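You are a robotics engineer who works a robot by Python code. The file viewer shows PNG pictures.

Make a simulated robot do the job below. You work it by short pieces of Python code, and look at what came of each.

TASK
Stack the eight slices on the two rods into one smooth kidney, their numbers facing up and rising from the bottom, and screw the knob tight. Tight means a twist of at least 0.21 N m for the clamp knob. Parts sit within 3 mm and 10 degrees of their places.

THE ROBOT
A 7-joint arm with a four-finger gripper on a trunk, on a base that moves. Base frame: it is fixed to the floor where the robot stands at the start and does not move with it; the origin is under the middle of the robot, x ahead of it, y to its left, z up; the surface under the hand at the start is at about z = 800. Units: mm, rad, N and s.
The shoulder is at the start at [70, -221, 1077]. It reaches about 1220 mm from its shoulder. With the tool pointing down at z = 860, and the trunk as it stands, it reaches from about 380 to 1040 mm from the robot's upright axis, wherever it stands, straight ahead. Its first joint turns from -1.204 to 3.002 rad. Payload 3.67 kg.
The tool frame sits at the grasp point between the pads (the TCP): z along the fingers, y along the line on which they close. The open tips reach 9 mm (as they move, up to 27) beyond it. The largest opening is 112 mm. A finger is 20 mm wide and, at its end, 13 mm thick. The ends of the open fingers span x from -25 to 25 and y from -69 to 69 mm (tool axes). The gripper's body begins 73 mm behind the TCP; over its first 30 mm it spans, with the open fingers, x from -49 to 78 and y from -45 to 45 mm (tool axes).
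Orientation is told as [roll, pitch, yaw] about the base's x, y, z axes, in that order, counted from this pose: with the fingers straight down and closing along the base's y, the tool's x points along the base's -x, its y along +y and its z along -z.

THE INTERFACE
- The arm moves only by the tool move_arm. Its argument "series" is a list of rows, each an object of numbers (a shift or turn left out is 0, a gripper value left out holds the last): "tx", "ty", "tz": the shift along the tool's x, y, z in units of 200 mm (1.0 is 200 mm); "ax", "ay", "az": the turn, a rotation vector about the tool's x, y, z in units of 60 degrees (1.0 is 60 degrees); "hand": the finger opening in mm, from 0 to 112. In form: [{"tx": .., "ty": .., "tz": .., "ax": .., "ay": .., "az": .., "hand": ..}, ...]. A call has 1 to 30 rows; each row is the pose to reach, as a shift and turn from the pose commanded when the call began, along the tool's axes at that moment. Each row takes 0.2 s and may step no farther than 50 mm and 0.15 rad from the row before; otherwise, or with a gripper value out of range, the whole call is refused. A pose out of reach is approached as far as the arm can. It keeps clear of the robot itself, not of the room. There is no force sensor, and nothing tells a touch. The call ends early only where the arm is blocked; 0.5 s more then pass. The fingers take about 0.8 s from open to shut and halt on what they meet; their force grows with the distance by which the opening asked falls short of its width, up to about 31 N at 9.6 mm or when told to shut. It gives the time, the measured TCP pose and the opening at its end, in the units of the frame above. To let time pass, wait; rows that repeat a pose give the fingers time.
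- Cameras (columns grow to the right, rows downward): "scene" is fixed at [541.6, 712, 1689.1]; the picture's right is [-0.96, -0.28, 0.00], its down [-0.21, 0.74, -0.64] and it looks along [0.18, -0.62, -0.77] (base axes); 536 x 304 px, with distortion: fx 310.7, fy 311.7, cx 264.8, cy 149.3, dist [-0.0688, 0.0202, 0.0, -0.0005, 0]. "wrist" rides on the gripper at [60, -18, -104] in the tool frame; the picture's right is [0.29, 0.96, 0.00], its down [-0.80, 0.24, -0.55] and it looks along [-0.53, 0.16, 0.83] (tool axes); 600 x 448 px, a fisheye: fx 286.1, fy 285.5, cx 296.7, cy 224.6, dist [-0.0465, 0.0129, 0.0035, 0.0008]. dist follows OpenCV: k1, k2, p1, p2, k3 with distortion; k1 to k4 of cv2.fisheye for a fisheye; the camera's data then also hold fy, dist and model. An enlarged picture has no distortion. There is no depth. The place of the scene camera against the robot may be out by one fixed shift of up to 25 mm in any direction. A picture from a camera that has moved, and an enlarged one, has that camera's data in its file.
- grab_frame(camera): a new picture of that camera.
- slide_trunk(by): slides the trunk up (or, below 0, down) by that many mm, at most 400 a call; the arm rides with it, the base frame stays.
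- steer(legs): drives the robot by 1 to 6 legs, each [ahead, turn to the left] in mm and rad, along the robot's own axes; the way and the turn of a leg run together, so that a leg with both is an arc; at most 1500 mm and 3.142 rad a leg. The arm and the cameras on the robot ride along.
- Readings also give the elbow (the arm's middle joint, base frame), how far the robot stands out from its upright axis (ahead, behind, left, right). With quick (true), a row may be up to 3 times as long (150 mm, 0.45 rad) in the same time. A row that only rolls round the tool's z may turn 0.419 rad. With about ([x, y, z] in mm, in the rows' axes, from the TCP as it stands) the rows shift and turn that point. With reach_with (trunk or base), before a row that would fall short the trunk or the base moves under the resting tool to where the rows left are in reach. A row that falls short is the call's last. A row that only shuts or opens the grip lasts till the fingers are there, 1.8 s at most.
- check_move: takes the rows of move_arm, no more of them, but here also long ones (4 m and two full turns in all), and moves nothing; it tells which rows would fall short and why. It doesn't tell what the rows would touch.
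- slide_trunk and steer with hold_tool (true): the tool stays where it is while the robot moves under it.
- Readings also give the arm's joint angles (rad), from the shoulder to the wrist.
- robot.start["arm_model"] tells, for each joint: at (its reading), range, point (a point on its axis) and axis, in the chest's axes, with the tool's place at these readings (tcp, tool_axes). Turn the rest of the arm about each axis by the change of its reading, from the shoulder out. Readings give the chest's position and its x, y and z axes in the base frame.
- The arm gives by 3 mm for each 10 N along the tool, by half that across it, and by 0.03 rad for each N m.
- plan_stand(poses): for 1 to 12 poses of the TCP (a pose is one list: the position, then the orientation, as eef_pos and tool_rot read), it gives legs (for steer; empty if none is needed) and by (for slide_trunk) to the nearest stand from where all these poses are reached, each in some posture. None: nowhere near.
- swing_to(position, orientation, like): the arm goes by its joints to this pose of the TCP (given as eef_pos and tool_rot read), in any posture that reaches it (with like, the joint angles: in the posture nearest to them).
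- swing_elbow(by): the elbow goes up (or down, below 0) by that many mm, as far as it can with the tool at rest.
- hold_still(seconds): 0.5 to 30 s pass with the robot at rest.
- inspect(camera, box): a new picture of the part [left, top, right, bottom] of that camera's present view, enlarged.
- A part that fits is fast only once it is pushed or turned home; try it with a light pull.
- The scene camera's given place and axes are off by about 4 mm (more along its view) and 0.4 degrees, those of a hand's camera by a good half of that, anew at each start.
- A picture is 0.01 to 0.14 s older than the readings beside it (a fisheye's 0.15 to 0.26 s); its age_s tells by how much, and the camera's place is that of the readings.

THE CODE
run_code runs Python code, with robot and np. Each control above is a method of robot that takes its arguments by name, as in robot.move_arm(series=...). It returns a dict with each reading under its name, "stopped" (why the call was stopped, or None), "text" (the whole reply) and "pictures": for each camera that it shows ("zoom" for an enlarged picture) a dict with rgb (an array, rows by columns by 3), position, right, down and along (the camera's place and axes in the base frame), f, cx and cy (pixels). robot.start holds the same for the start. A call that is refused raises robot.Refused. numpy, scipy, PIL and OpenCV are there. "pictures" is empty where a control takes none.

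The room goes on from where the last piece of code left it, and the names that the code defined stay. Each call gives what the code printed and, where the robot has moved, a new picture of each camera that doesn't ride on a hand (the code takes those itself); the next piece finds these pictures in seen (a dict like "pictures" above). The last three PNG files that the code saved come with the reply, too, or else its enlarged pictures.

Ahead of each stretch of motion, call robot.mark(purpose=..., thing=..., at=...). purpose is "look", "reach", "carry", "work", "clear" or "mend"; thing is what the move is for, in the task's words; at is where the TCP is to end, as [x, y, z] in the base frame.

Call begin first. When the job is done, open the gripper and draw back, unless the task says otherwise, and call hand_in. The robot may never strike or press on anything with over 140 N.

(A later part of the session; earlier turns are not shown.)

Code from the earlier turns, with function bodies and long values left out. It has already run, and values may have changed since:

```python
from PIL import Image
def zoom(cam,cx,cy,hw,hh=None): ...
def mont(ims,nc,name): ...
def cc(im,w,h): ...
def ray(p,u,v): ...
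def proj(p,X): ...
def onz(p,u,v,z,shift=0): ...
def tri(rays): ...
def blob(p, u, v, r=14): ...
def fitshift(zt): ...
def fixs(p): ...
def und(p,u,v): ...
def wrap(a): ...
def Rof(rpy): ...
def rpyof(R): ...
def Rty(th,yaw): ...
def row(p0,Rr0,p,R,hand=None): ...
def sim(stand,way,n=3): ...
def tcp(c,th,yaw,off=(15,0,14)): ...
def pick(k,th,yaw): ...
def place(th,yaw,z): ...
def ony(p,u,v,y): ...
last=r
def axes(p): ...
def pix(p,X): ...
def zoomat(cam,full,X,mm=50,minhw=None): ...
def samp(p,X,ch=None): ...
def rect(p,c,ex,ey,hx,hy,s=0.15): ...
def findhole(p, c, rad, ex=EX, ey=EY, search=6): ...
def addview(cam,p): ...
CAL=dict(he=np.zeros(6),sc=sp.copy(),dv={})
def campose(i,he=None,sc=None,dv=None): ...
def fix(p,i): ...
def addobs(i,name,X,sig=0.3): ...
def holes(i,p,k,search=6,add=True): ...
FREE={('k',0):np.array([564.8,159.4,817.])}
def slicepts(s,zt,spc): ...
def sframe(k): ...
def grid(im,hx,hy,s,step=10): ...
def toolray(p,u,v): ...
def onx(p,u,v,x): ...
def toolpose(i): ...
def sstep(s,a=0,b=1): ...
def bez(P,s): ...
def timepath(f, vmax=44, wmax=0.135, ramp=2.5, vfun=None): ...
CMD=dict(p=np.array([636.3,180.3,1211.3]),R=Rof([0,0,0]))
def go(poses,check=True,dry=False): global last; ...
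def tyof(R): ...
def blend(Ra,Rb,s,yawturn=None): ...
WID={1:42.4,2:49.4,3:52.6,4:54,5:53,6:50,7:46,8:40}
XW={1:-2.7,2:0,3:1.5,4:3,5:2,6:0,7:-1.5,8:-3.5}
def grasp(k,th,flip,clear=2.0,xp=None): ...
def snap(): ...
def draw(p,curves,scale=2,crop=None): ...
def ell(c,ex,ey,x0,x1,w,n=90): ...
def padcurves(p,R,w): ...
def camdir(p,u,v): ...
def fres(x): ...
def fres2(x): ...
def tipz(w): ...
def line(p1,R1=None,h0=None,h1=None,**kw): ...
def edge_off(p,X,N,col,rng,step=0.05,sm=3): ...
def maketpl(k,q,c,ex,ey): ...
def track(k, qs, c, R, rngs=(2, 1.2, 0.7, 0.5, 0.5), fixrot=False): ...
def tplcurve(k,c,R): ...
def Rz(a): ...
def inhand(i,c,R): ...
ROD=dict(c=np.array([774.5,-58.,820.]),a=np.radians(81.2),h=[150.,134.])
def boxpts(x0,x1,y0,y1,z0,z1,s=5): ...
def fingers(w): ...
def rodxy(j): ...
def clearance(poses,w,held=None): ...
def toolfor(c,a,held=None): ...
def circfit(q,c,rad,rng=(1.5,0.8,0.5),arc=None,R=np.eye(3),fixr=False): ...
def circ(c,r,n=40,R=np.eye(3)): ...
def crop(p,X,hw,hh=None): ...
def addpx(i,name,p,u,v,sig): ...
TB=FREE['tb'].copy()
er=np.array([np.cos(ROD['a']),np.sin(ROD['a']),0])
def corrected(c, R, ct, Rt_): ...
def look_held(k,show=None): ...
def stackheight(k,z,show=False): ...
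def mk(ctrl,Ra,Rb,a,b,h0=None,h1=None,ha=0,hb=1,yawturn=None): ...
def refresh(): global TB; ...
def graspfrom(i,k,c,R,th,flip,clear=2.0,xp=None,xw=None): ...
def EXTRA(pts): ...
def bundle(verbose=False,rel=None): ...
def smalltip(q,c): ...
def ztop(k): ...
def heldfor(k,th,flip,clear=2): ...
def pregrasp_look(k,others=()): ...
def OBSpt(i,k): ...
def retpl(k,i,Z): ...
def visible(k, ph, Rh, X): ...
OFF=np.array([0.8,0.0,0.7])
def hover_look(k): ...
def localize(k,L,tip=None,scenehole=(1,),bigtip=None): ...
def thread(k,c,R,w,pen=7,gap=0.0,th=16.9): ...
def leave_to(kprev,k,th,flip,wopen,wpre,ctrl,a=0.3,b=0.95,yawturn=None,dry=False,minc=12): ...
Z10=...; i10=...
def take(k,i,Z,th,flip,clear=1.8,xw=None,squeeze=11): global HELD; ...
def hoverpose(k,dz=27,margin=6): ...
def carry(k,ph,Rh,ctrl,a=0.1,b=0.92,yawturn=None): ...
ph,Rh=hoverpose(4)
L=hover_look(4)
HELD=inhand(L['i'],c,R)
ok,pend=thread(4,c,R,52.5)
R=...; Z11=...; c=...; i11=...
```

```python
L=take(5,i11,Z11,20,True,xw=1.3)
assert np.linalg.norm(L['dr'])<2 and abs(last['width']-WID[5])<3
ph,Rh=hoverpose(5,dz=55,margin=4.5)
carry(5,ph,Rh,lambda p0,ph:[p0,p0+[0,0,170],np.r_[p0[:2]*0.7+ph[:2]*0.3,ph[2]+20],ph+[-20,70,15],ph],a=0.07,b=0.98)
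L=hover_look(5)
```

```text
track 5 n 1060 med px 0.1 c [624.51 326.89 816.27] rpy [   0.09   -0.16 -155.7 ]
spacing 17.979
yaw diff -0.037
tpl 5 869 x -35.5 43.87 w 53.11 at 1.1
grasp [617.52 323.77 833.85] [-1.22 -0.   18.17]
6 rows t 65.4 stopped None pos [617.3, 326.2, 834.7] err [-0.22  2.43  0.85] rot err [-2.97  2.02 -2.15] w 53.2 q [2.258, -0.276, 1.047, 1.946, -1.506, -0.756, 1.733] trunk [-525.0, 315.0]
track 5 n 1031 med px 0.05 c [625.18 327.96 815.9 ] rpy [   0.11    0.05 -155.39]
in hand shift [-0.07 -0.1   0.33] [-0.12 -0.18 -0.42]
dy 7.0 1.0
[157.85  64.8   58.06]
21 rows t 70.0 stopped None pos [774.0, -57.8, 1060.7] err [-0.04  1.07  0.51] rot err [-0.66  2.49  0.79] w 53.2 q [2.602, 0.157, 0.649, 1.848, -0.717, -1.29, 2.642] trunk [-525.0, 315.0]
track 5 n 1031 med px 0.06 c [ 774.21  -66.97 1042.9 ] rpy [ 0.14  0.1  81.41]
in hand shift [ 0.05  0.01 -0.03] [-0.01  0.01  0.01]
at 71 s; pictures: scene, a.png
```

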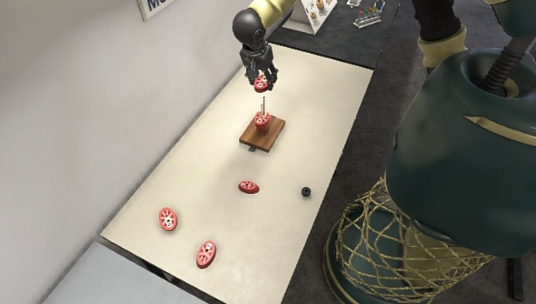

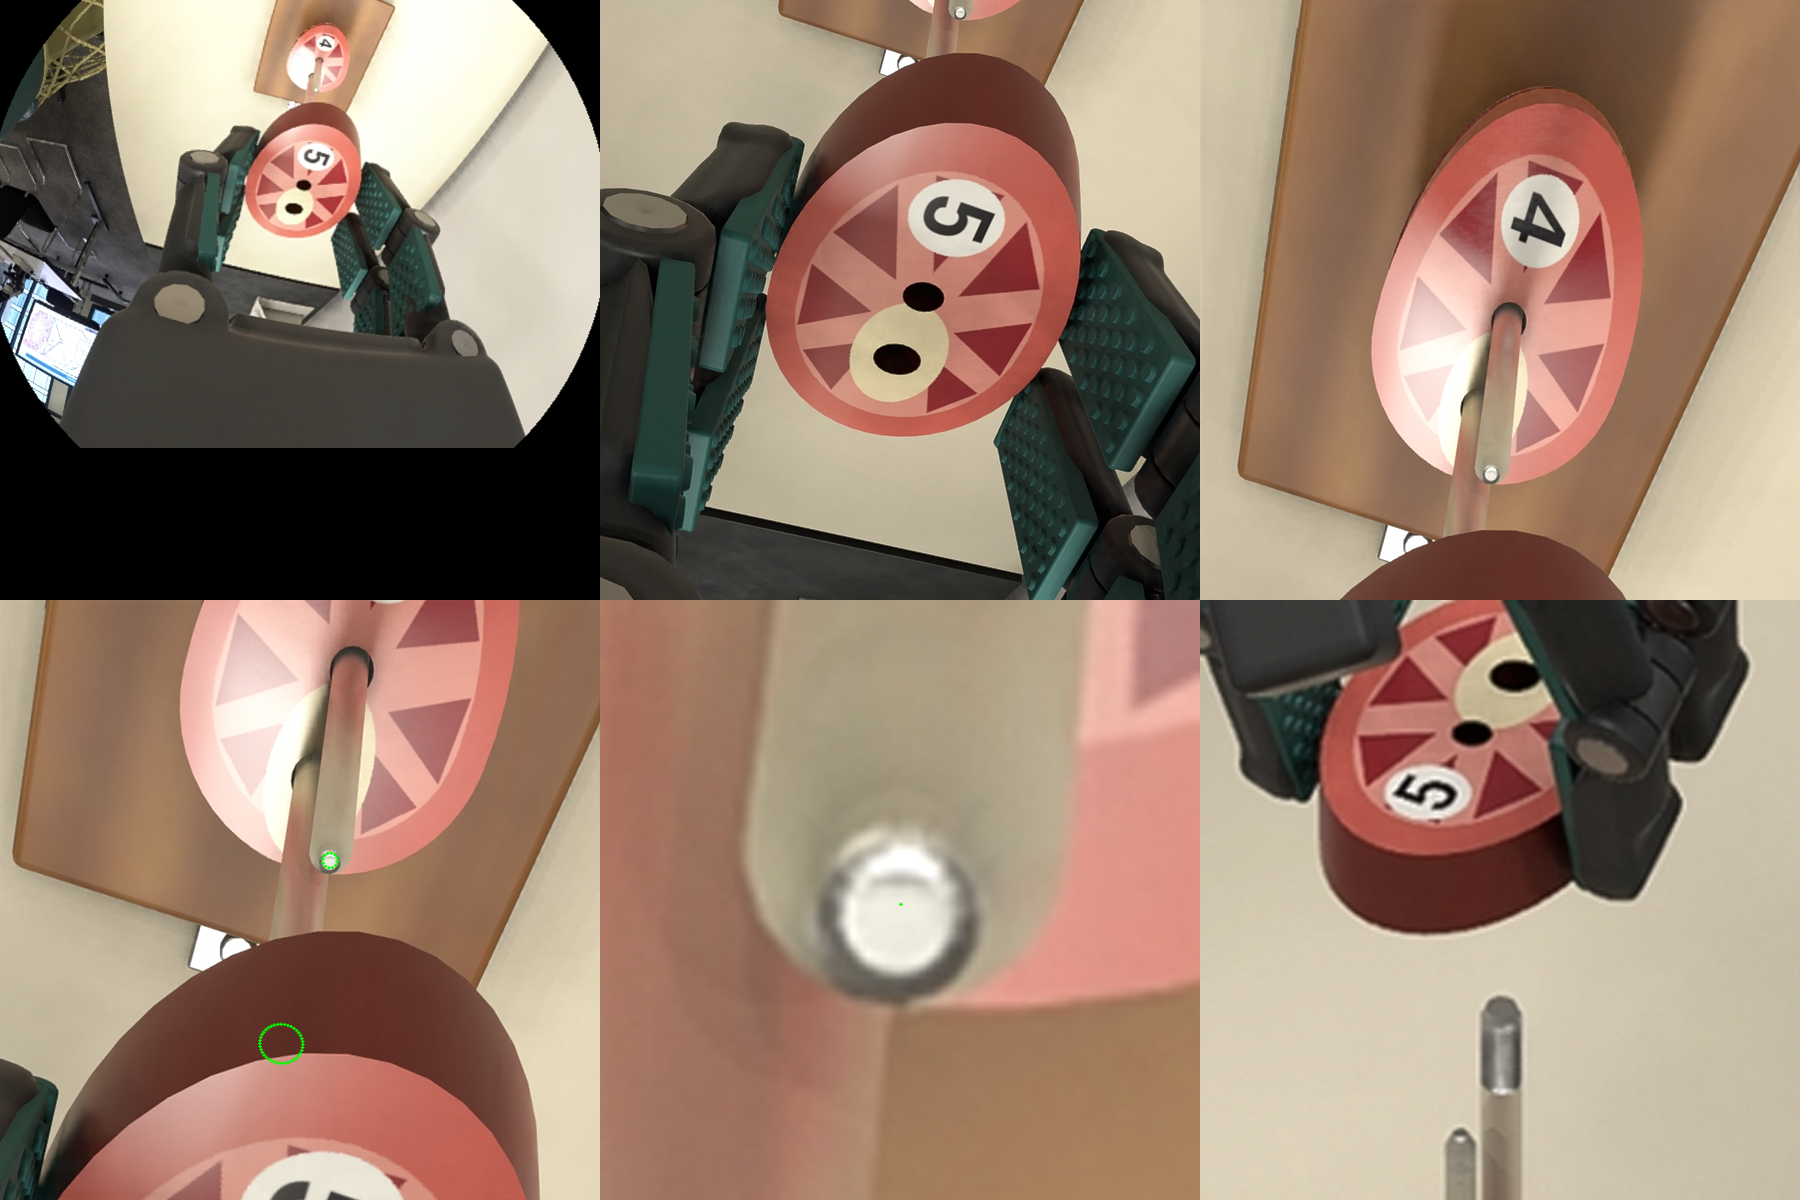

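```python
c,R=localize(5,L,(298,322),scenehole=(1,));HELD=inhand(L['i'],c,R);print(c-ROD['c'])
assert np.linalg.norm(CAL['dv'][L['i']][:3])<2.5
ok,pend=thread(5,c,R,53.2);print(ok)
```

```text
track 4 n 875 med px 0.1 c [774.54 -58.29 889.75] rpy [-0.1   0.02 81.13]
track 4 n 892 med px 0.07 c [774.68 -59.34 889.41] rpy [ 0.12 -0.08 81.21]
track 5 n 1031 med px 0.06 c [ 774.21  -66.97 1042.9 ] rpy [ 0.14  0.1  81.41]
scene hole [-0.03  0.41  0.  ] 3.480465415321695 0.05194608342687168
cost 21.2 max 1.11 (0, 'tb') rng [ 0.19  0.35 -0.06] extra [ 1.28  0.72 -0.81  0.69  0.19  0.33] zt 816.22 dv [-0.01  0.13 -0.18  0.37 -0.04  0.04]
rel (('h', 5, 1), 'ts') [-0.43 -7.44 87.73] sd [0.17 0.39 0.53]
track 5 n 1031 med px 0.06 c [ 774.2   -66.79 1042.69] rpy [ 0.14  0.08 81.41]
stack top [  0.07   0.13 889.02] expected 889.4646007299627
[ -0.4   -7.5  222.69]
correction [  0.39   7.48 -60.69] [ 0.05 -0.15 -0.24] body clearance 30.937758506041483
7 rows t 72.3 stopped None pos [774.8, -50.9, 1000.0] err [0.38 0.49 0.5 ] rot err [-2.67 -1.38 -3.65] w 53.2 q [2.539, 0.119, 0.627, 1.883, -0.752, -1.189, 2.707] trunk [-525.0, 315.0]
track 5 n 1031 med px 0.05 c [774.31 -58.68 982.72] rpy [-0.34  0.09 80.71]
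in hand shift [-0.02 -0.    0.01] [ 0.02 -0.01  0.  ]
6 rows t 73.8 stopped None pos [775.1, -50.4, 924.2] err [0.68 0.99 0.78] rot err [-2.67 -1.38 -3.65] w 53.2 q [2.475, 0.045, 0.553, 1.909, -0.764, -1.044, 2.731] trunk [-525.0, 315.0]
track 5 n 945 med px 0.07 c [774.43 -57.35 906.79] rpy [-0.26  0.5  80.79]
in hand shift [ 0.06 -0.01 -0.03] [ 0.01 -0.49  0.  ]
True
at 74 s; pictures: scene, a.png
```

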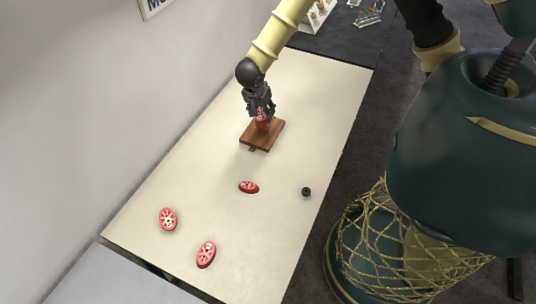

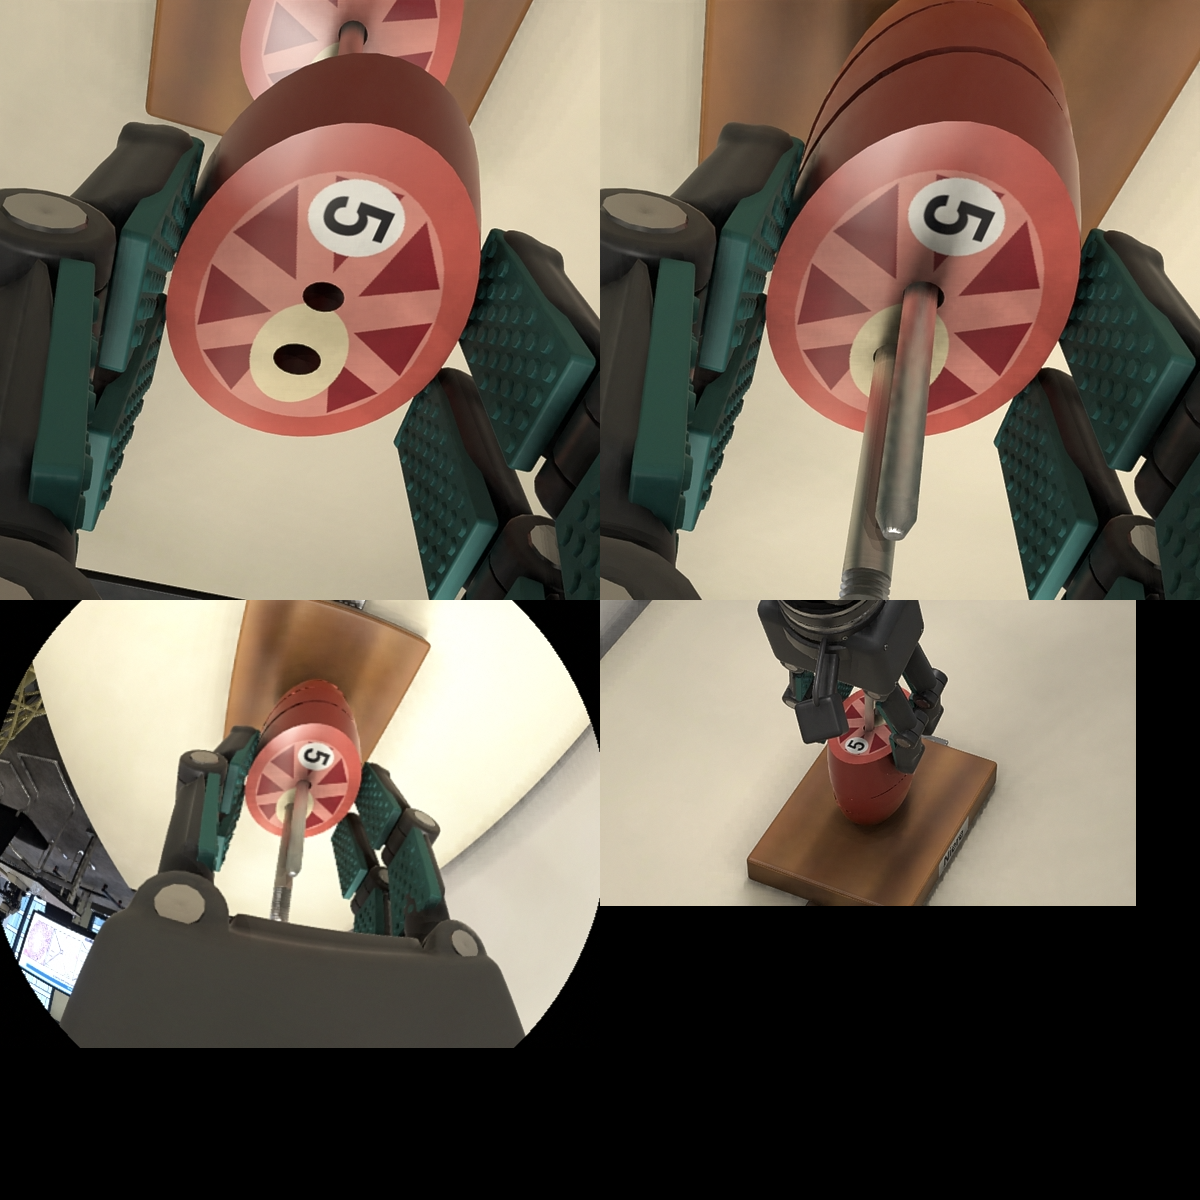

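```python
WID.update({6:52.5,7:49.5,8:43});XW.update({6:0.8,7:-0.4,8:-3.0})
if leave_to(5,6,0,False,68,72,lambda p0,pre:[p0,p0+[3,25,130],p0+[30,140,120],np.r_[pre[0]-30,pre[1]-80,1000],pre+[0,0,70],pre],a=0.15,b=0.9):
    i12,W12,Z12,c,R=pregrasp_look(6)
    q,c1,R1,z5=stackheight(5,906)
    mont([W12['rgb'],draw(fix(Z12,i12),[(tplcurve(6,c,R),(0,255,0))],1),draw(crop(q,c1,100),[],3)],3,'a.png')
```

```text
[[ 32.  52.  71.  88. 104. 118. 133. 146. 158. 170. 182. 195. 207. 220. 233. 248. 262. 276. 291. 305. 320. 334. 347. 360. 371. 380. 388. 393. 396. 397. 396.]
 [ 28.  28.  29.  30.  35.  43.  53.  64.  78.  93. 109. 125. 143. 161. 181. 201. 221. 241. 262. 281. 298. 314. 329. 343. 356. 367. 376. 383. 388. 391. 392.]]
16 every row is in reach
1 rows t 74.4 stopped None pos [775.5, -50.7, 923.9] err [1.08 0.69 0.48] rot err [-0.38  0.14 -1.33] w 67.9 q [2.475, 0.047, 0.553, 1.909, -0.764, -1.045, 2.731] trunk [-525.0, 315.0]
16 rows t 78.1 stopped None pos [948.0, 377.6, 875.5] err [-0.29  3.08  1.99] rot err [-3.48  2.21 -1.12] w 72.0 q [1.873, -0.41, 0.911, 0.737, -0.784, -1.318, 1.752] trunk [-525.0, 315.0]
view 30 6 0 [-0.17  0.93  0.  ] 4.63 0.02
view 30 6 1 [-0.15  0.97  0.  ] 3.64 0.01
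track 6 n 1053 med px 0.25 c [948.42 375.94 815.87] rpy [ -0.04  -0.01 -46.32]
cost 21.6 max 1.12 (0, 'tb') rng [ 0.38 -0.07 -0.15] extra [ 1.27  0.73 -0.82  0.7   0.18  0.34] zt 816.18 dv [ 0.03 -0.59  0.2  -0.33  0.01 -0.25]
track 6 n 1053 med px 0.25 c [948.43 375.29 816.12] rpy [ -0.05  -0.02 -46.33]
bundle [948.49 375.34 816.18] -46.25005874455511
true-cmd [ 0.3   2.61 -0.07] [-3.27  0.96  0.6 ]
track 5 n 926 med px 0.1 c [774.83 -57.92 906.73] rpy [ 0.    0.09 80.86]
top z by scene [774.89 -59.12 905.61] 0.5699954455873802
at 79 s; pictures: scene, a.png
```

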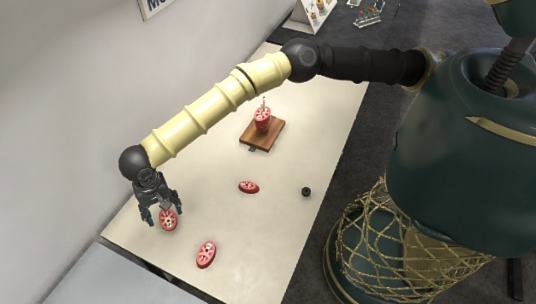

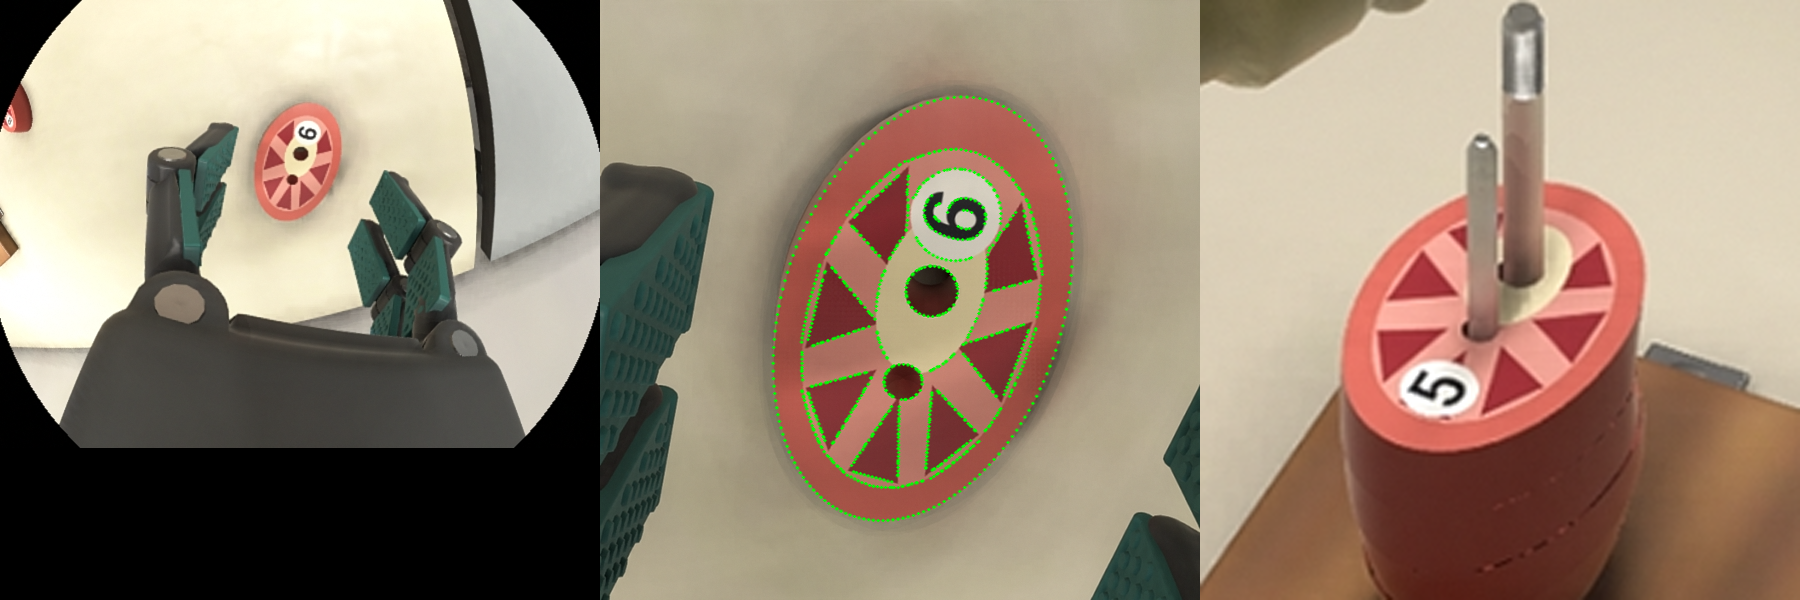

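```python
print(last['elbow'])
L=take(6,i12,Z12,0,False,clear=1.5)
Image.fromarray(L['Z']['rgb']).save('g.png')
assert np.linalg.norm(L['dr'])<2 and abs(last['width']-WID[6])<3
ph,Rh=hoverpose(6,dz=27,margin=4)
carry(6,ph,Rh,lambda p0,ph:[p0,p0+[0,0,170],np.r_[p0[:2]*0.7+ph[:2]*0.3,ph[2]+30],ph+[15,70,15],ph],a=0.07,b=0.98)
L=hover_look(6)
```

```text
[653.4, 11.8, 1193.1]
track 6 n 1053 med px 0.25 c [948.43 375.29 816.12] rpy [ -0.05  -0.02 -46.33]
spacing 18.033
yaw diff 0.117
tpl 6 909 x -41.15 40.34 w 50.16 at -0.3
grasp [948.77 372.15 825.55] [0.8  0.   9.37]
6 rows t 80.3 stopped None pos [949.4, 375.1, 828.2] err [0.63 2.95 2.65] rot err [-3.49  2.2  -3.38] w 51.9 q [1.824, -0.417, 0.869, 0.742, -0.785, -1.264, 1.751] trunk [-525.0, 315.0]
track 6 n 1071 med px 0.05 c [947.22 375.65 815.7 ] rpy [ -0.06   0.07 -46.43]
in hand shift [ 0.24 -0.08  0.66] [-0.1   0.05  0.12]
dy 32.0 -1.0
[126.69  39.07  26.3 ]
22 rows t 85.3 stopped None pos [778.9, -27.0, 1026.9] err [ 0.1  -0.45  1.57] rot err [3.32 1.3  0.21] w 51.9 q [2.133, 0.557, 1.236, 1.922, -1.129, -1.4, -0.175] trunk [-525.0, 315.0]
track 6 n 1062 med px 0.06 c [ 779.17  -29.76 1015.38] rpy [ 0.18 -0.24 81.21]
in hand shift [ 0.01 -0.04 -0.01] [-0.02 -0.01  0.  ]
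at 86 s; pictures: scene, g.png, a.png
```

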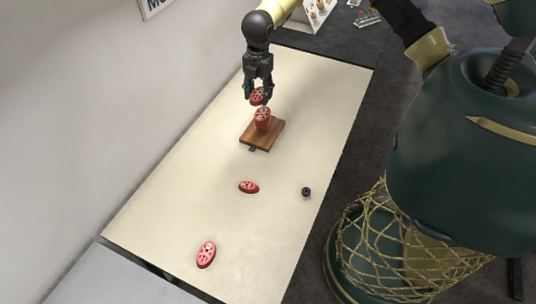

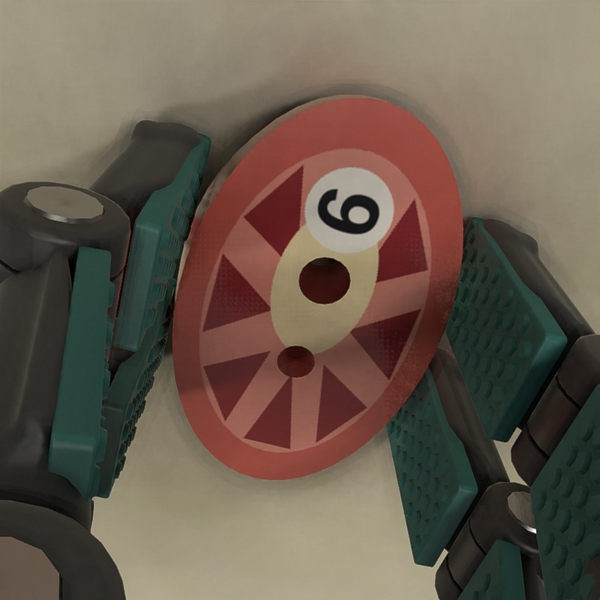

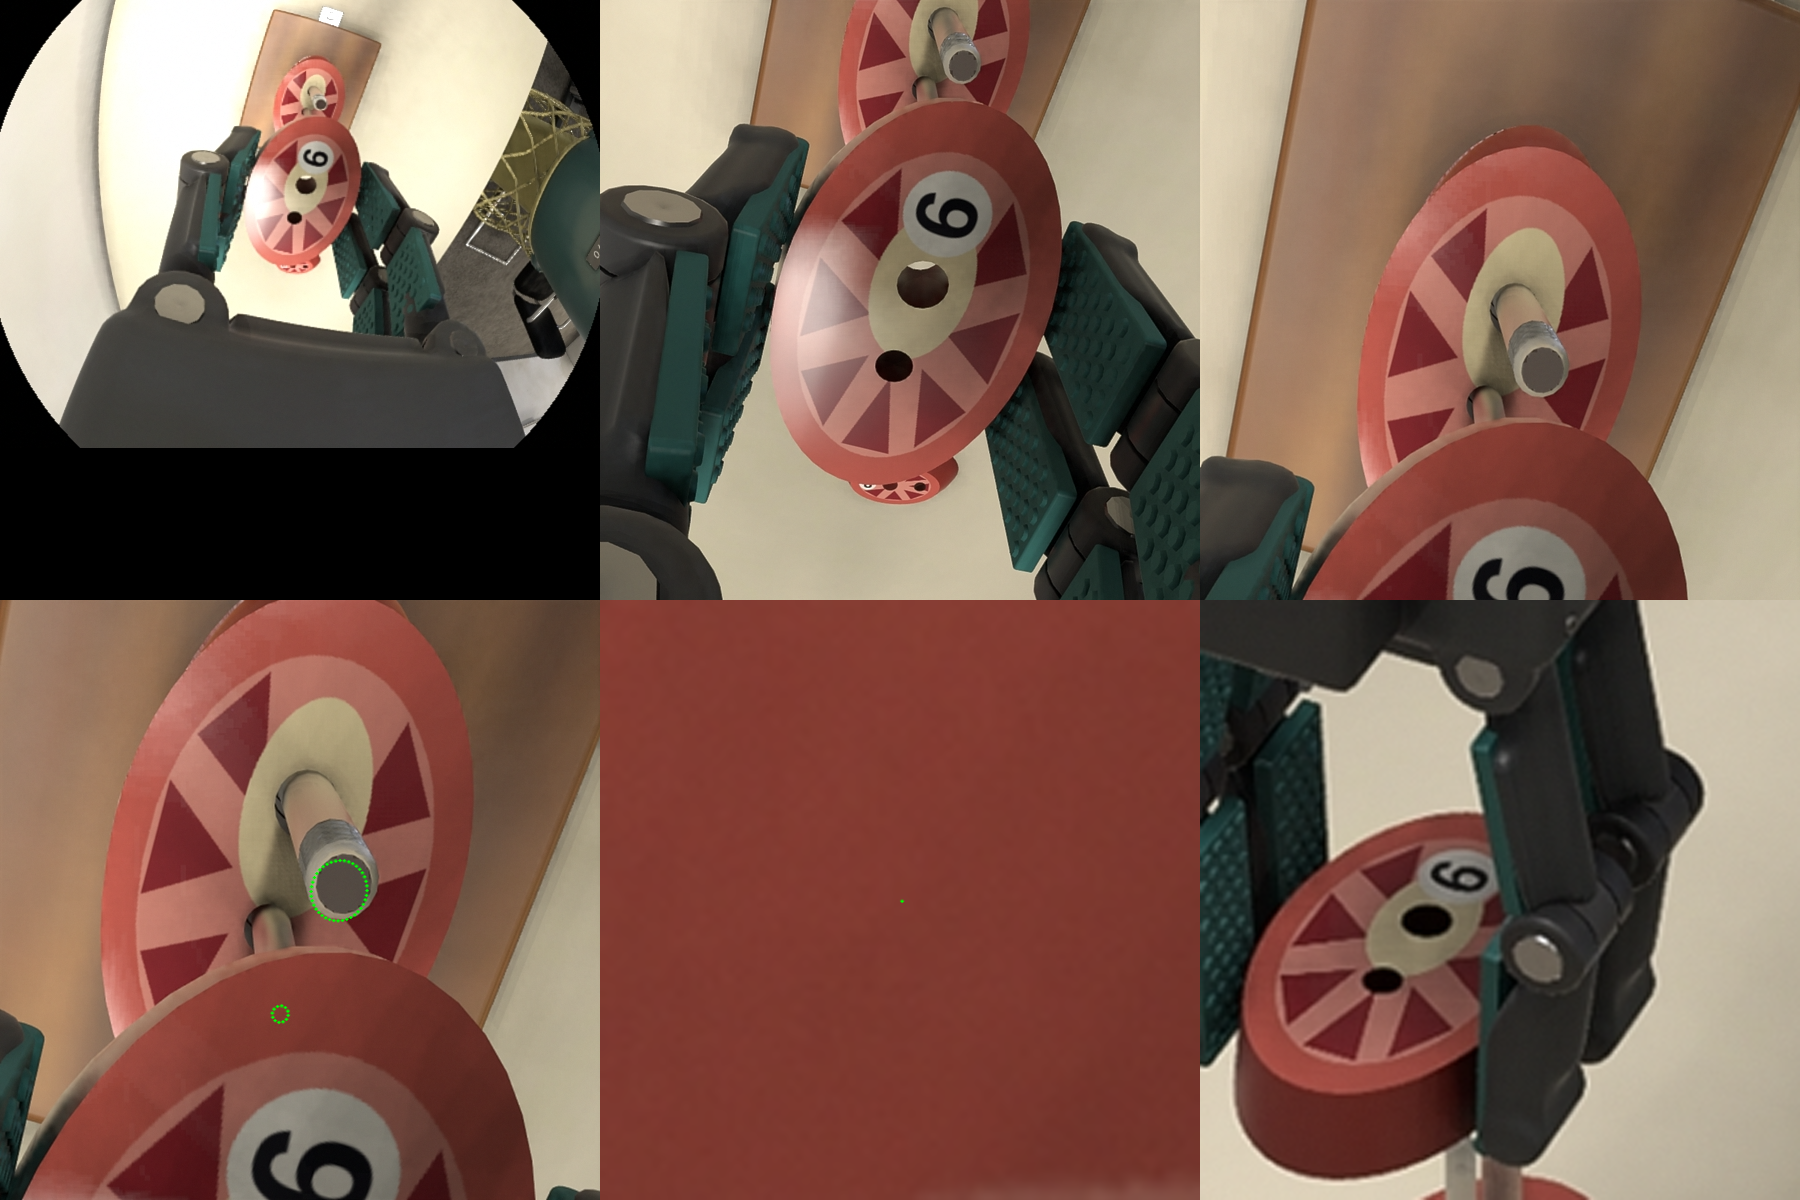

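```python
q=fix(L['Zt'],L['i']);tb_,r_,e=circfit(q,onz(q,341,285,TB[2]),2.97,rng=(0.6,0.4,0.3));print(tb_-TB,r_,e);assert e<0.08 and abs(r_-2.97)<0.12
c,R=localize(6,L,None,scenehole=(0,1),bigtip=tb_);HELD=inhand(L['i'],c,R);print(c-ROD['c'])
assert np.linalg.norm(CAL['dv'][L['i']][:3])<2.5
ok,pend=thread(6,c,R,52);print(ok)
```

```text
[-0.42 -0.69  0.  ] 2.9778013676359687 0.030213305806452644
track 5 n 889 med px 0.1 c [774.91 -58.18 906.46] rpy [ 0.05  0.09 80.86]
track 5 n 664 med px 0.1 c [774.7  -59.63 906.51] rpy [-0.31  0.14 80.86]
track 6 n 1062 med px 0.06 c [ 779.17  -29.76 1015.38] rpy [ 0.18 -0.24 81.21]
scene hole [0.45 0.43 0.  ] 4.461702099521171 0.05508310091077275
scene hole [0.45 0.39 0.  ] 3.506489191513262 0.05625118033497754
cost 23.7 max 1.1 (0, 'tb') rng [ 0.9  -0.27 -0.31] extra [-0.81  0.68  0.19  0.34  1.13  0.97] zt 816.18 dv [ 0.39  0.47 -0.01  0.51  0.16  0.11]
rel (('h', 6, 1), 'ts') [ 4.97 30.09 60.57] sd [0.13 0.19 0.34]
track 6 n 1062 med px 0.06 c [ 779.55  -29.2  1015.37] rpy [ 0.19 -0.27 81.22]
stack top [  0.45   0.39 905.94] expected 906.4359367914717
[  4.96  30.1  195.37]
correction [ -4.99 -30.05 -33.42] [-0.3  -0.15 -0.05] body clearance 33.97342957460455
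7 rows t 87.5 stopped None pos [772.7, -55.7, 992.2] err [-1.11  0.9   0.28] rot err [1.99 0.89 1.13] w 51.9 q [2.115, 0.611, 1.196, 1.977, -1.183, -1.368, -0.176] trunk [-525.0, 315.0]
track 6 n 1071 med px 0.06 c [773.49 -58.08 981.96] rpy [-0.02  0.07 81.19]
in hand shift [-0.    0.02  0.02] [0.   0.01 0.  ]
6 rows t 89.0 stopped None pos [774.2, -57.0, 934.0] err [ 0.39 -0.4   1.2 ] rot err [1.99 0.89 1.13] w 51.9 q [2.054, 0.606, 1.154, 2.002, -1.26, -1.302, -0.148] trunk [-525.0, 315.0]
track 6 n 925 med px 0.09 c [774.45 -59.15 924.22] rpy [-0.09  0.09 81.3 ]
in hand shift [0.   0.01 0.02] [-0.01  0.02 -0.02]
True
at 89 s; pictures: scene, a.png
```

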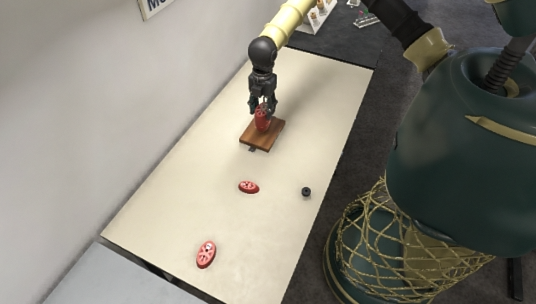

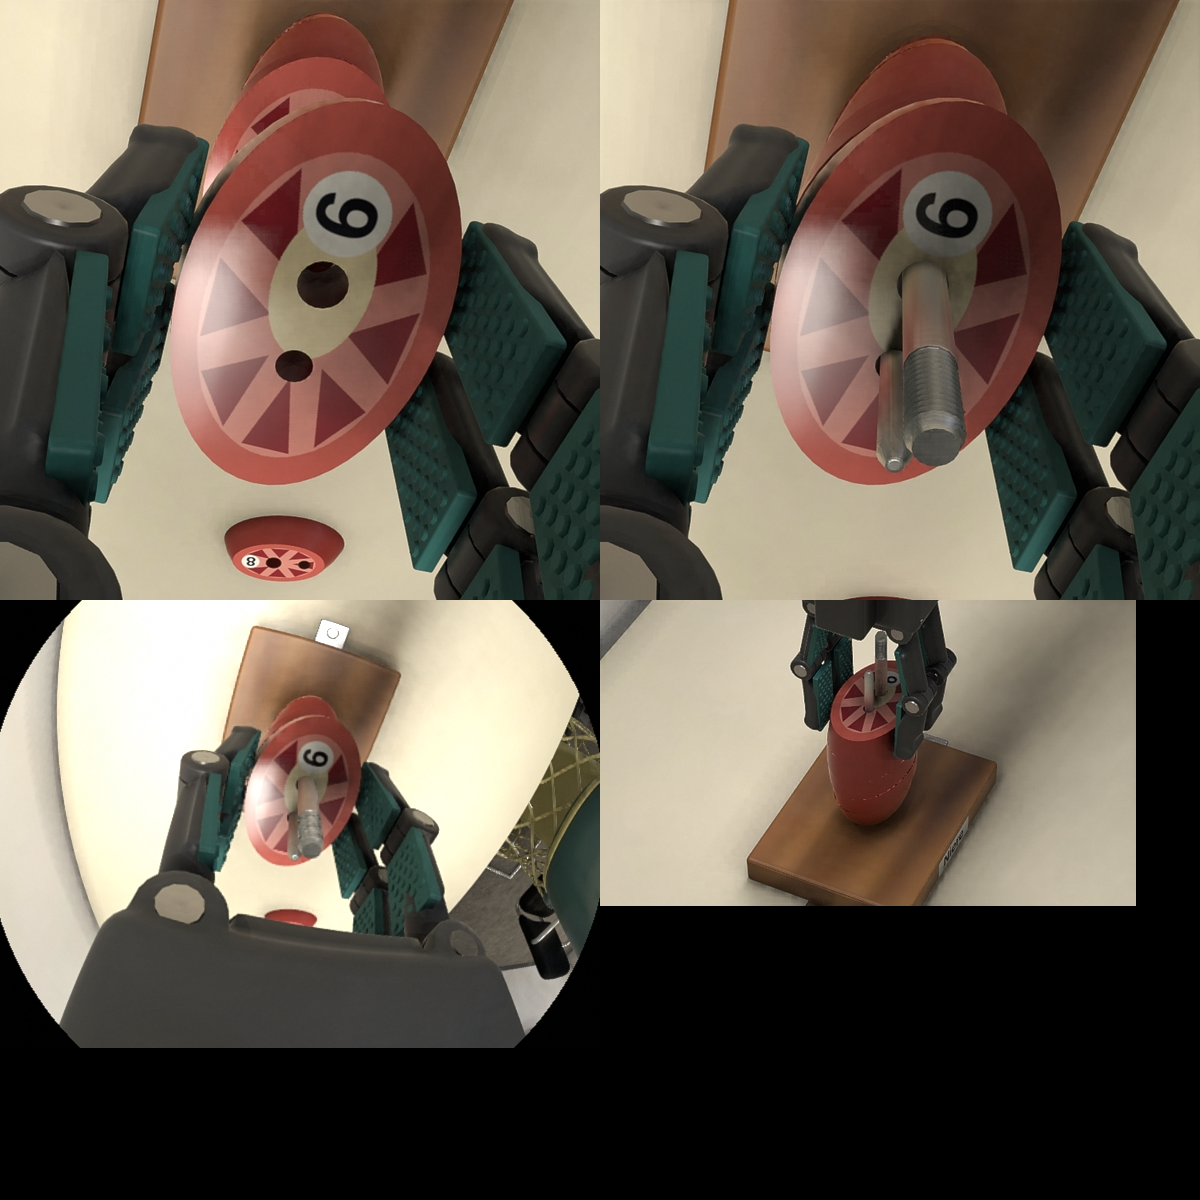

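```python
if leave_to(6,7,0,False,68,68,lambda p0,pre:[p0,p0+[0,5,110],p0+[10,130,100],np.r_[pre[0],pre[1]-90,990],pre+[0,0,70],pre],a=0.2,b=0.9):
    i13,W13,Z13,c,R=pregrasp_look(7)
    q,c1,R1,z6=stackheight(6,923)
    mont([W13['rgb'],draw(fix(Z13,i13),[(tplcurve(7,c,R),(0,255,0))],1),draw(crop(q,c1,100),[],3)],3,'a.png')
```

```text
[[ 34.  51.  65.  78.  88.  98. 108. 118. 124. 130. 139. 151. 166. 182. 198. 216. 235. 254. 274. 294. 312. 330. 347. 362. 375. 386. 395. 401. 406. 409. 409.]
 [ 29.  29.  28.  28.  29.  32.  40.  52.  68.  86. 107. 129. 153. 178. 204. 229. 255. 281. 306. 330. 352. 373. 393. 410. 425. 438. 448. 456. 461. 464. 465.]]
16 every row is in reach
1 rows t 89.6 stopped None pos [773.9, -57.3, 932.9] err [ 0.09 -0.7   0.1 ] rot err [3.97 0.58 1.13] w 68.1 q [2.054, 0.606, 1.152, 2.002, -1.26, -1.3, -0.148] trunk [-525.0, 315.0]
16 rows t 93.3 stopped None pos [792.0, 443.4, 874.2] err [-1.27  1.62  0.39] rot err [-2.96  1.12  0.34] w 68.1 q [1.847, -0.354, 1.244, 1.103, -1.138, -1.332, -0.169] trunk [-525.0, 315.0]
view 35 7 0 [-0.38 -0.36  0.  ] 4.64 0.02
view 35 7 1 [-0.39 -0.31  0.  ] 3.65 0.02
track 7 n 905 med px 0.19 c [793.7  441.81 816.2 ] rpy [ 0.08 -0.2  87.59]
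cost 23.9 max 1.09 (0, 'tb') rng [-0.26 -0.31 -0.18] extra [-0.81  0.68  0.18  0.34  1.12  0.96] zt 816.2 dv [ 0.26  0.28 -0.05  0.   -0.16 -0.1 ]
track 7 n 905 med px 0.19 c [793.99 442.1  816.15] rpy [ 0.07 -0.2  87.59]
bundle [794.   442.11 816.2 ] 87.60488190898715
true-cmd [-1.14  0.03  0.39] [-0.43 -1.24  1.73]
track 6 n 353 med px 0.13 c [777.75 -69.09 913.03] rpy [-0.48  0.67 80.93]
top z by scene [774.67 -59.29 922.6 ] 0.22167002930402643
at 94 s; pictures: scene, a.png
```

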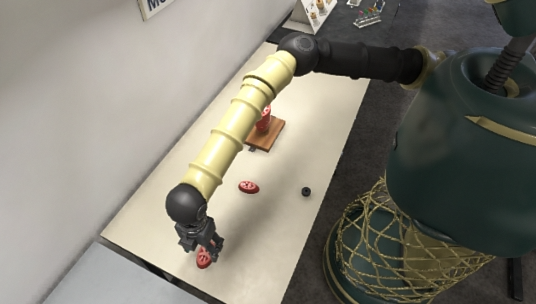

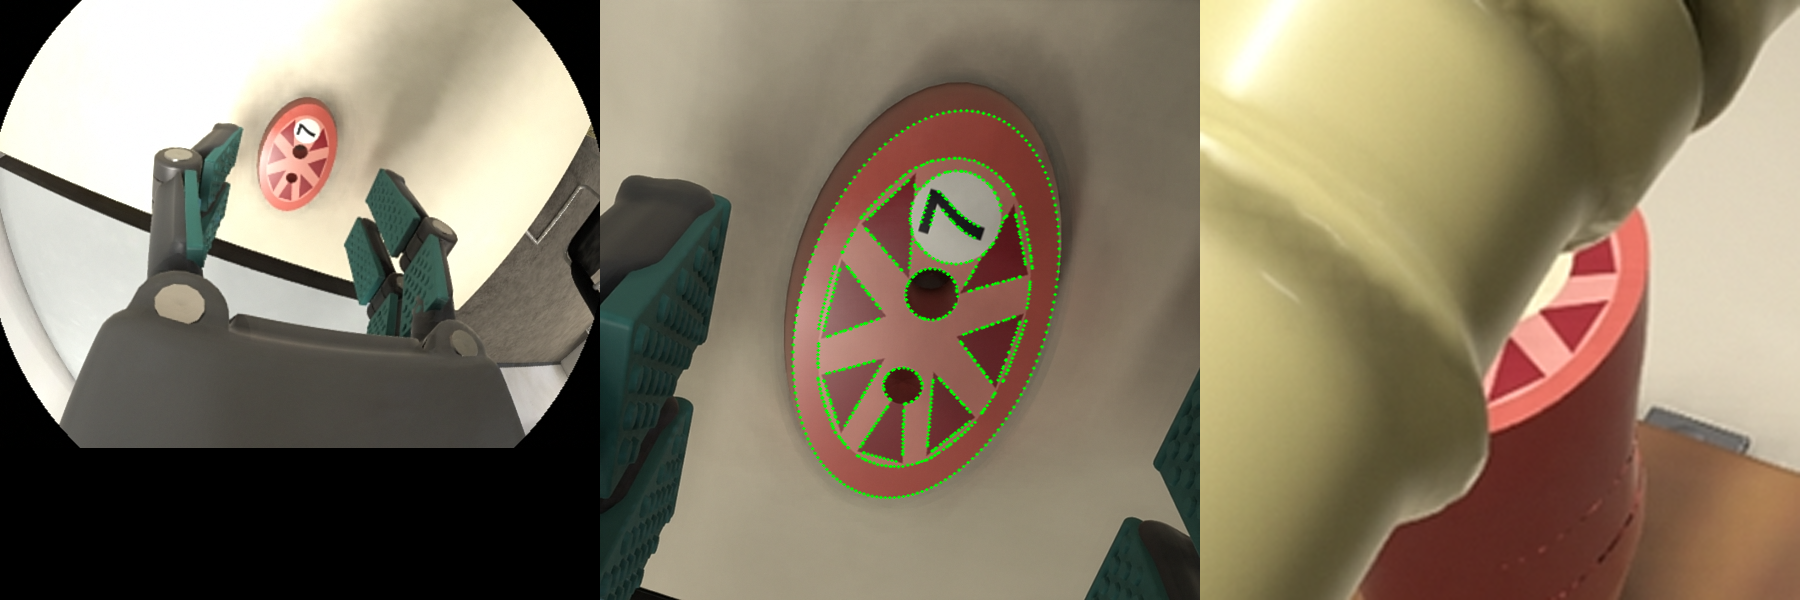

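```python
print(last['elbow'])
L=take(7,i13,Z13,0,False,clear=1.2)
Image.fromarray(L['Z']['rgb']).save('g.png')
assert np.linalg.norm(L['dr'])<2 and abs(last['width']-WID[7])<3
ph,Rh=hoverpose(7,dz=27,margin=4)
carry(7,ph,Rh,lambda p0,ph:[p0,p0+[0,0,170],np.r_[p0[:2]*0.7+ph[:2]*0.3,ph[2]+30],ph+[5,70,15],ph],a=0.15,b=0.9)
L=hover_look(7)
```

```text
[660.8, -10.4, 1198.5]
track 7 n 905 med px 0.19 c [793.99 442.1  816.15] rpy [ 0.07 -0.2  87.59]
spacing 18.049
yaw diff 0.02
tpl 7 735 x -39.46 33.56 w 43.93 at -2.7
grasp [795.12 441.7  825.18] [-0.4   0.    9.42]
6 rows t 95.4 stopped None pos [794.2, 442.1, 826.6] err [-0.92  0.4   1.42] rot err [-2.96  1.12 -0.15] w 48.0 q [1.791, -0.363, 1.203, 1.096, -1.169, -1.285, -0.168] trunk [-525.0, 315.0]
track 7 n 885 med px 0.06 c [795.77 442.19 815.11] rpy [-0.18  0.15 87.62]
in hand shift [-0.29 -0.02  0.58] [ 0.17 -0.03  0.1 ]
dy 34.0 -1.0
[126.72  37.95  26.3 ]
16 rows t 99.0 stopped None pos [778.0, -26.1, 1025.3] err [-0.89  0.31  0.04] rot err [ 0.26 -2.08  4.66] w 48.0 q [2.126, 0.557, 1.246, 1.92, -1.133, -1.41, -0.173] trunk [-525.0, 315.0]
track 7 n 887 med px 0.06 c [ 779.75  -25.61 1014.6 ] rpy [-0.12 -0.15 81.55]
in hand shift [-0.01  0.04  0.16] [-0.02 -0.07 -0.  ]
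at 100 s; pictures: scene, g.png, a.png
```

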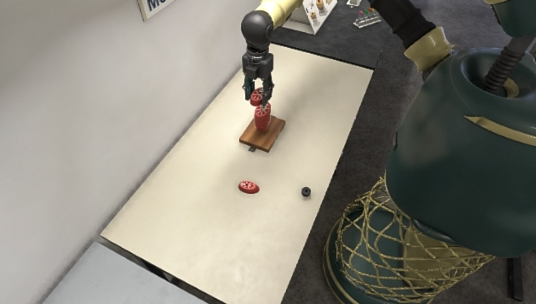

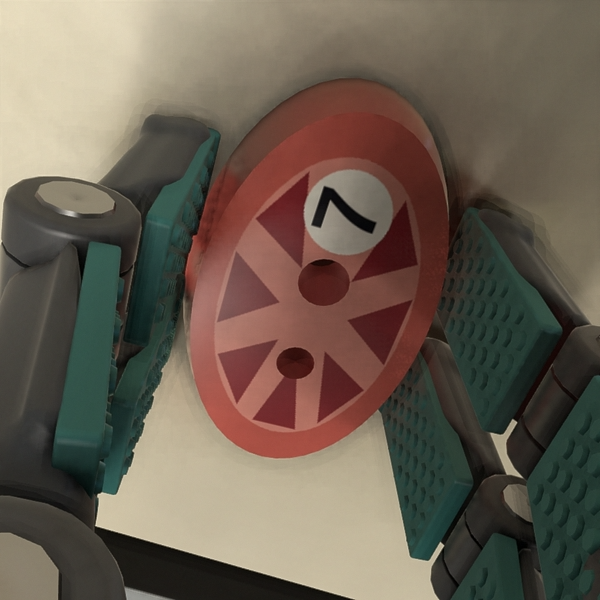

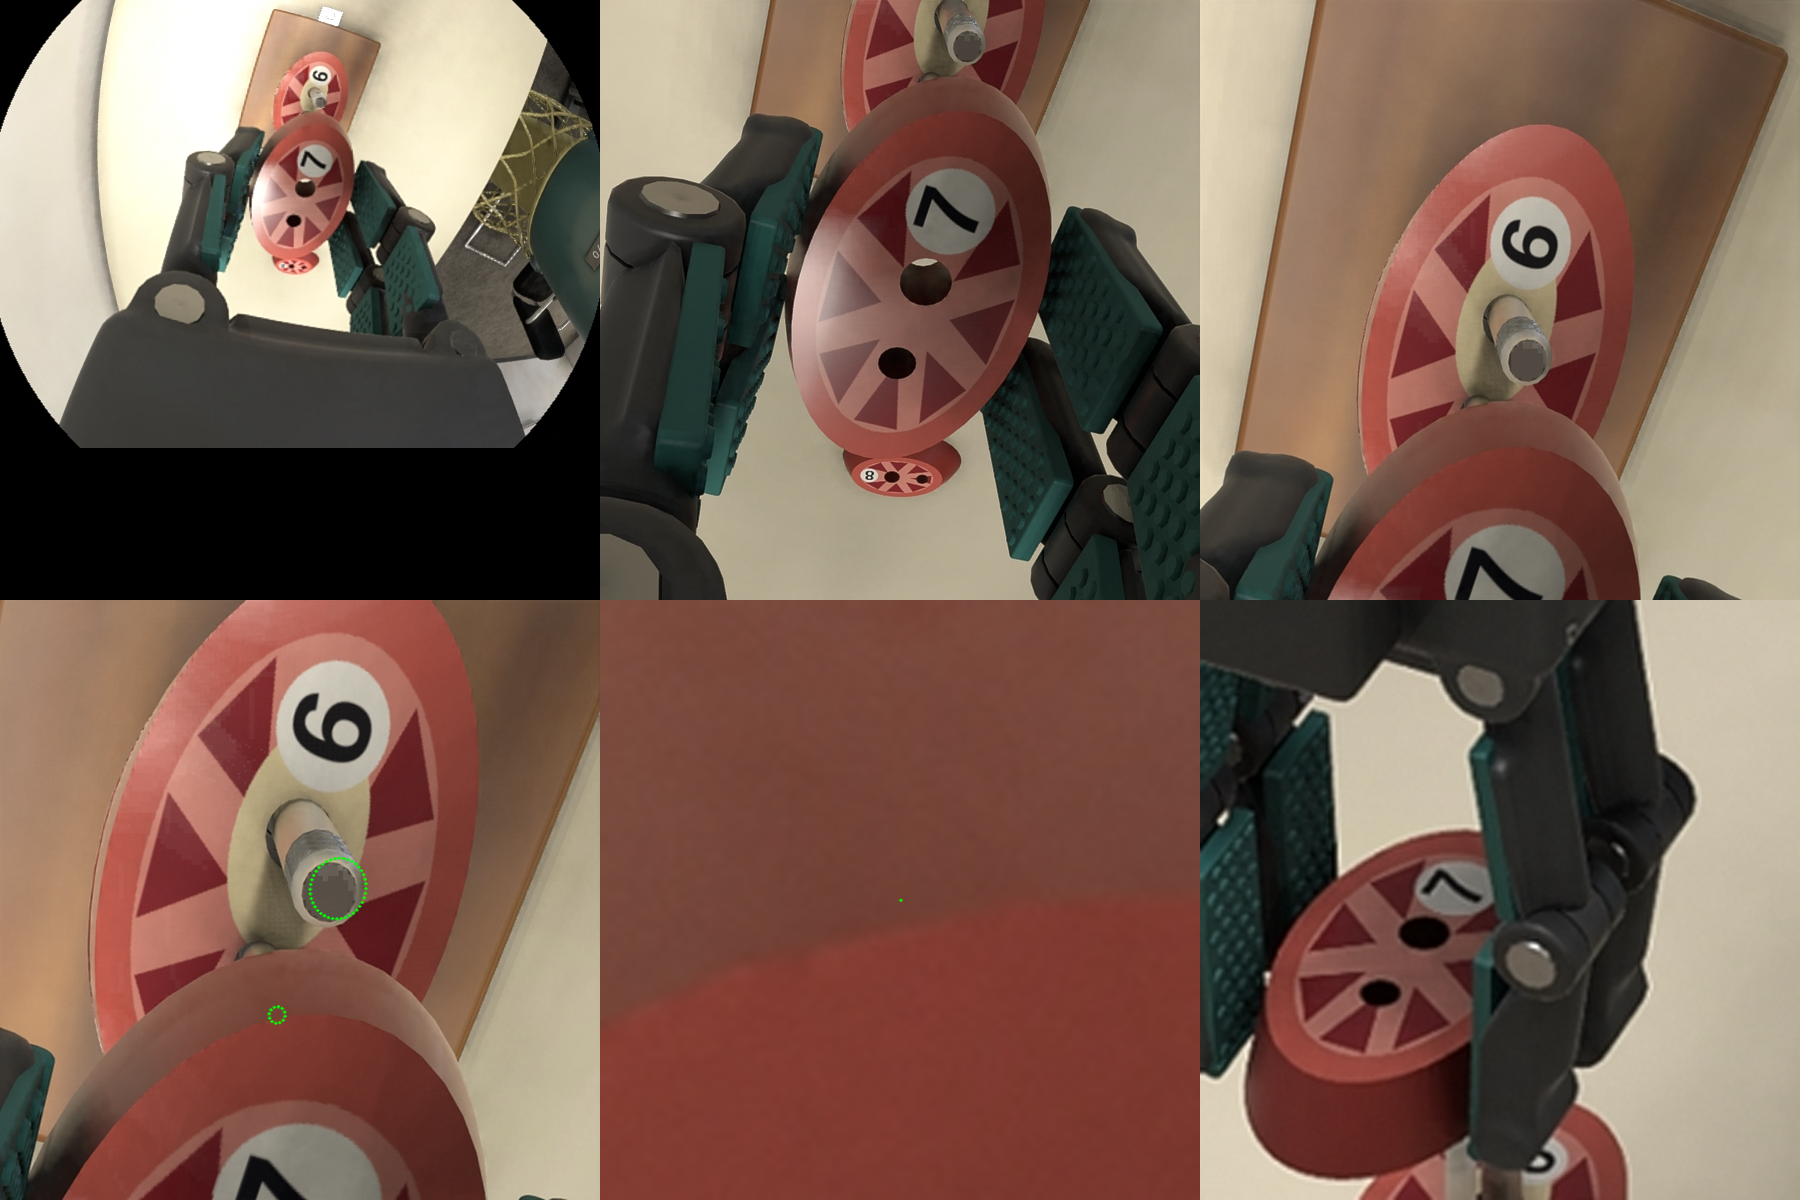

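```python
q=fix(L['Zt'],L['i']);tb_,r_,e=circfit(q,onz(q,331,291,TB[2]),2.97,rng=(0.6,0.4,0.3));print(tb_-TB,r_,e);assert e<0.08 and abs(r_-2.97)<0.12
c,R=localize(7,L,None,scenehole=(0,1),bigtip=tb_);HELD=inhand(L['i'],c,R);print(c-ROD['c'])
assert np.linalg.norm(CAL['dv'][L['i']][:3])<2.5
ok,pend=thread(7,c,R,48);print(ok)
```

```text
[0.86 0.5  0.  ] 2.956858311766064 0.02849423198413413
track 6 n 839 med px 0.1 c [775.24 -60.03 921.73] rpy [-0.02 -0.01 81.27]
track 6 n 736 med px 0.07 c [775.66 -58.15 922.4 ] rpy [-0.12 -0.08 81.27]
track 7 n 887 med px 0.06 c [ 779.75  -25.61 1014.6 ] rpy [-0.12 -0.15 81.55]
scene hole [-0.52 -1.36  0.  ] 4.47814197616969 0.05629504475683634
scene hole [-0.48 -1.38  0.  ] 3.496801822381918 0.05142808374633277
cost 25.7 max 1.09 (0, 'tb') rng [ 0.07 -0.09 -0.19] extra [0.18 0.35 1.12 0.95 0.63 1.34] zt 816.19 dv [-0.61 -0.43  0.58 -0.55  0.67  0.06]
rel (('h', 7, 1), 'ts') [ 4.39 33.15 60.36] sd [0.13 0.19 0.35]
track 7 n 887 med px 0.06 c [ 779.06  -26.13 1015.19] rpy [-0.09 -0.11 81.56]
stack top [  0.25   0.54 922.97] expected 923.4193976536026
[  4.43  33.13 195.19]
correction [ -4.41 -33.12 -33.26] [-0.1   0.1  -0.39] body clearance 51.07622442631993
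7 rows t 101.2 stopped None pos [774.4, -58.9, 992.8] err [-0.08  0.62  0.8 ] rot err [ 2.09 -2.9   5.43] w 48.0 q [2.096, 0.621, 1.216, 1.976, -1.19, -1.386, -0.175] trunk [-525.0, 315.0]
track 7 n 894 med px 0.06 c [776.32 -59.07 981.68] rpy [-0.07 -0.13 80.96]
in hand shift [-0.02 -0.01  0.  ] [ 0.    0.04 -0.  ]
5 rows t 102.5 stopped None pos [774.2, -58.9, 950.6] err [-0.28  0.62  0.65] rot err [ 2.09 -2.9   5.43] w 48.0 q [2.053, 0.62, 1.185, 1.995, -1.244, -1.337, -0.154] trunk [-525.0, 315.0]
track 7 n 840 med px 0.08 c [773.96 -59.58 940.91] rpy [-0.   -0.13 81.04]
in hand shift [-0.01  0.   -0.02] [0.   0.03 0.  ]
True
at 103 s; pictures: scene, a.png
```

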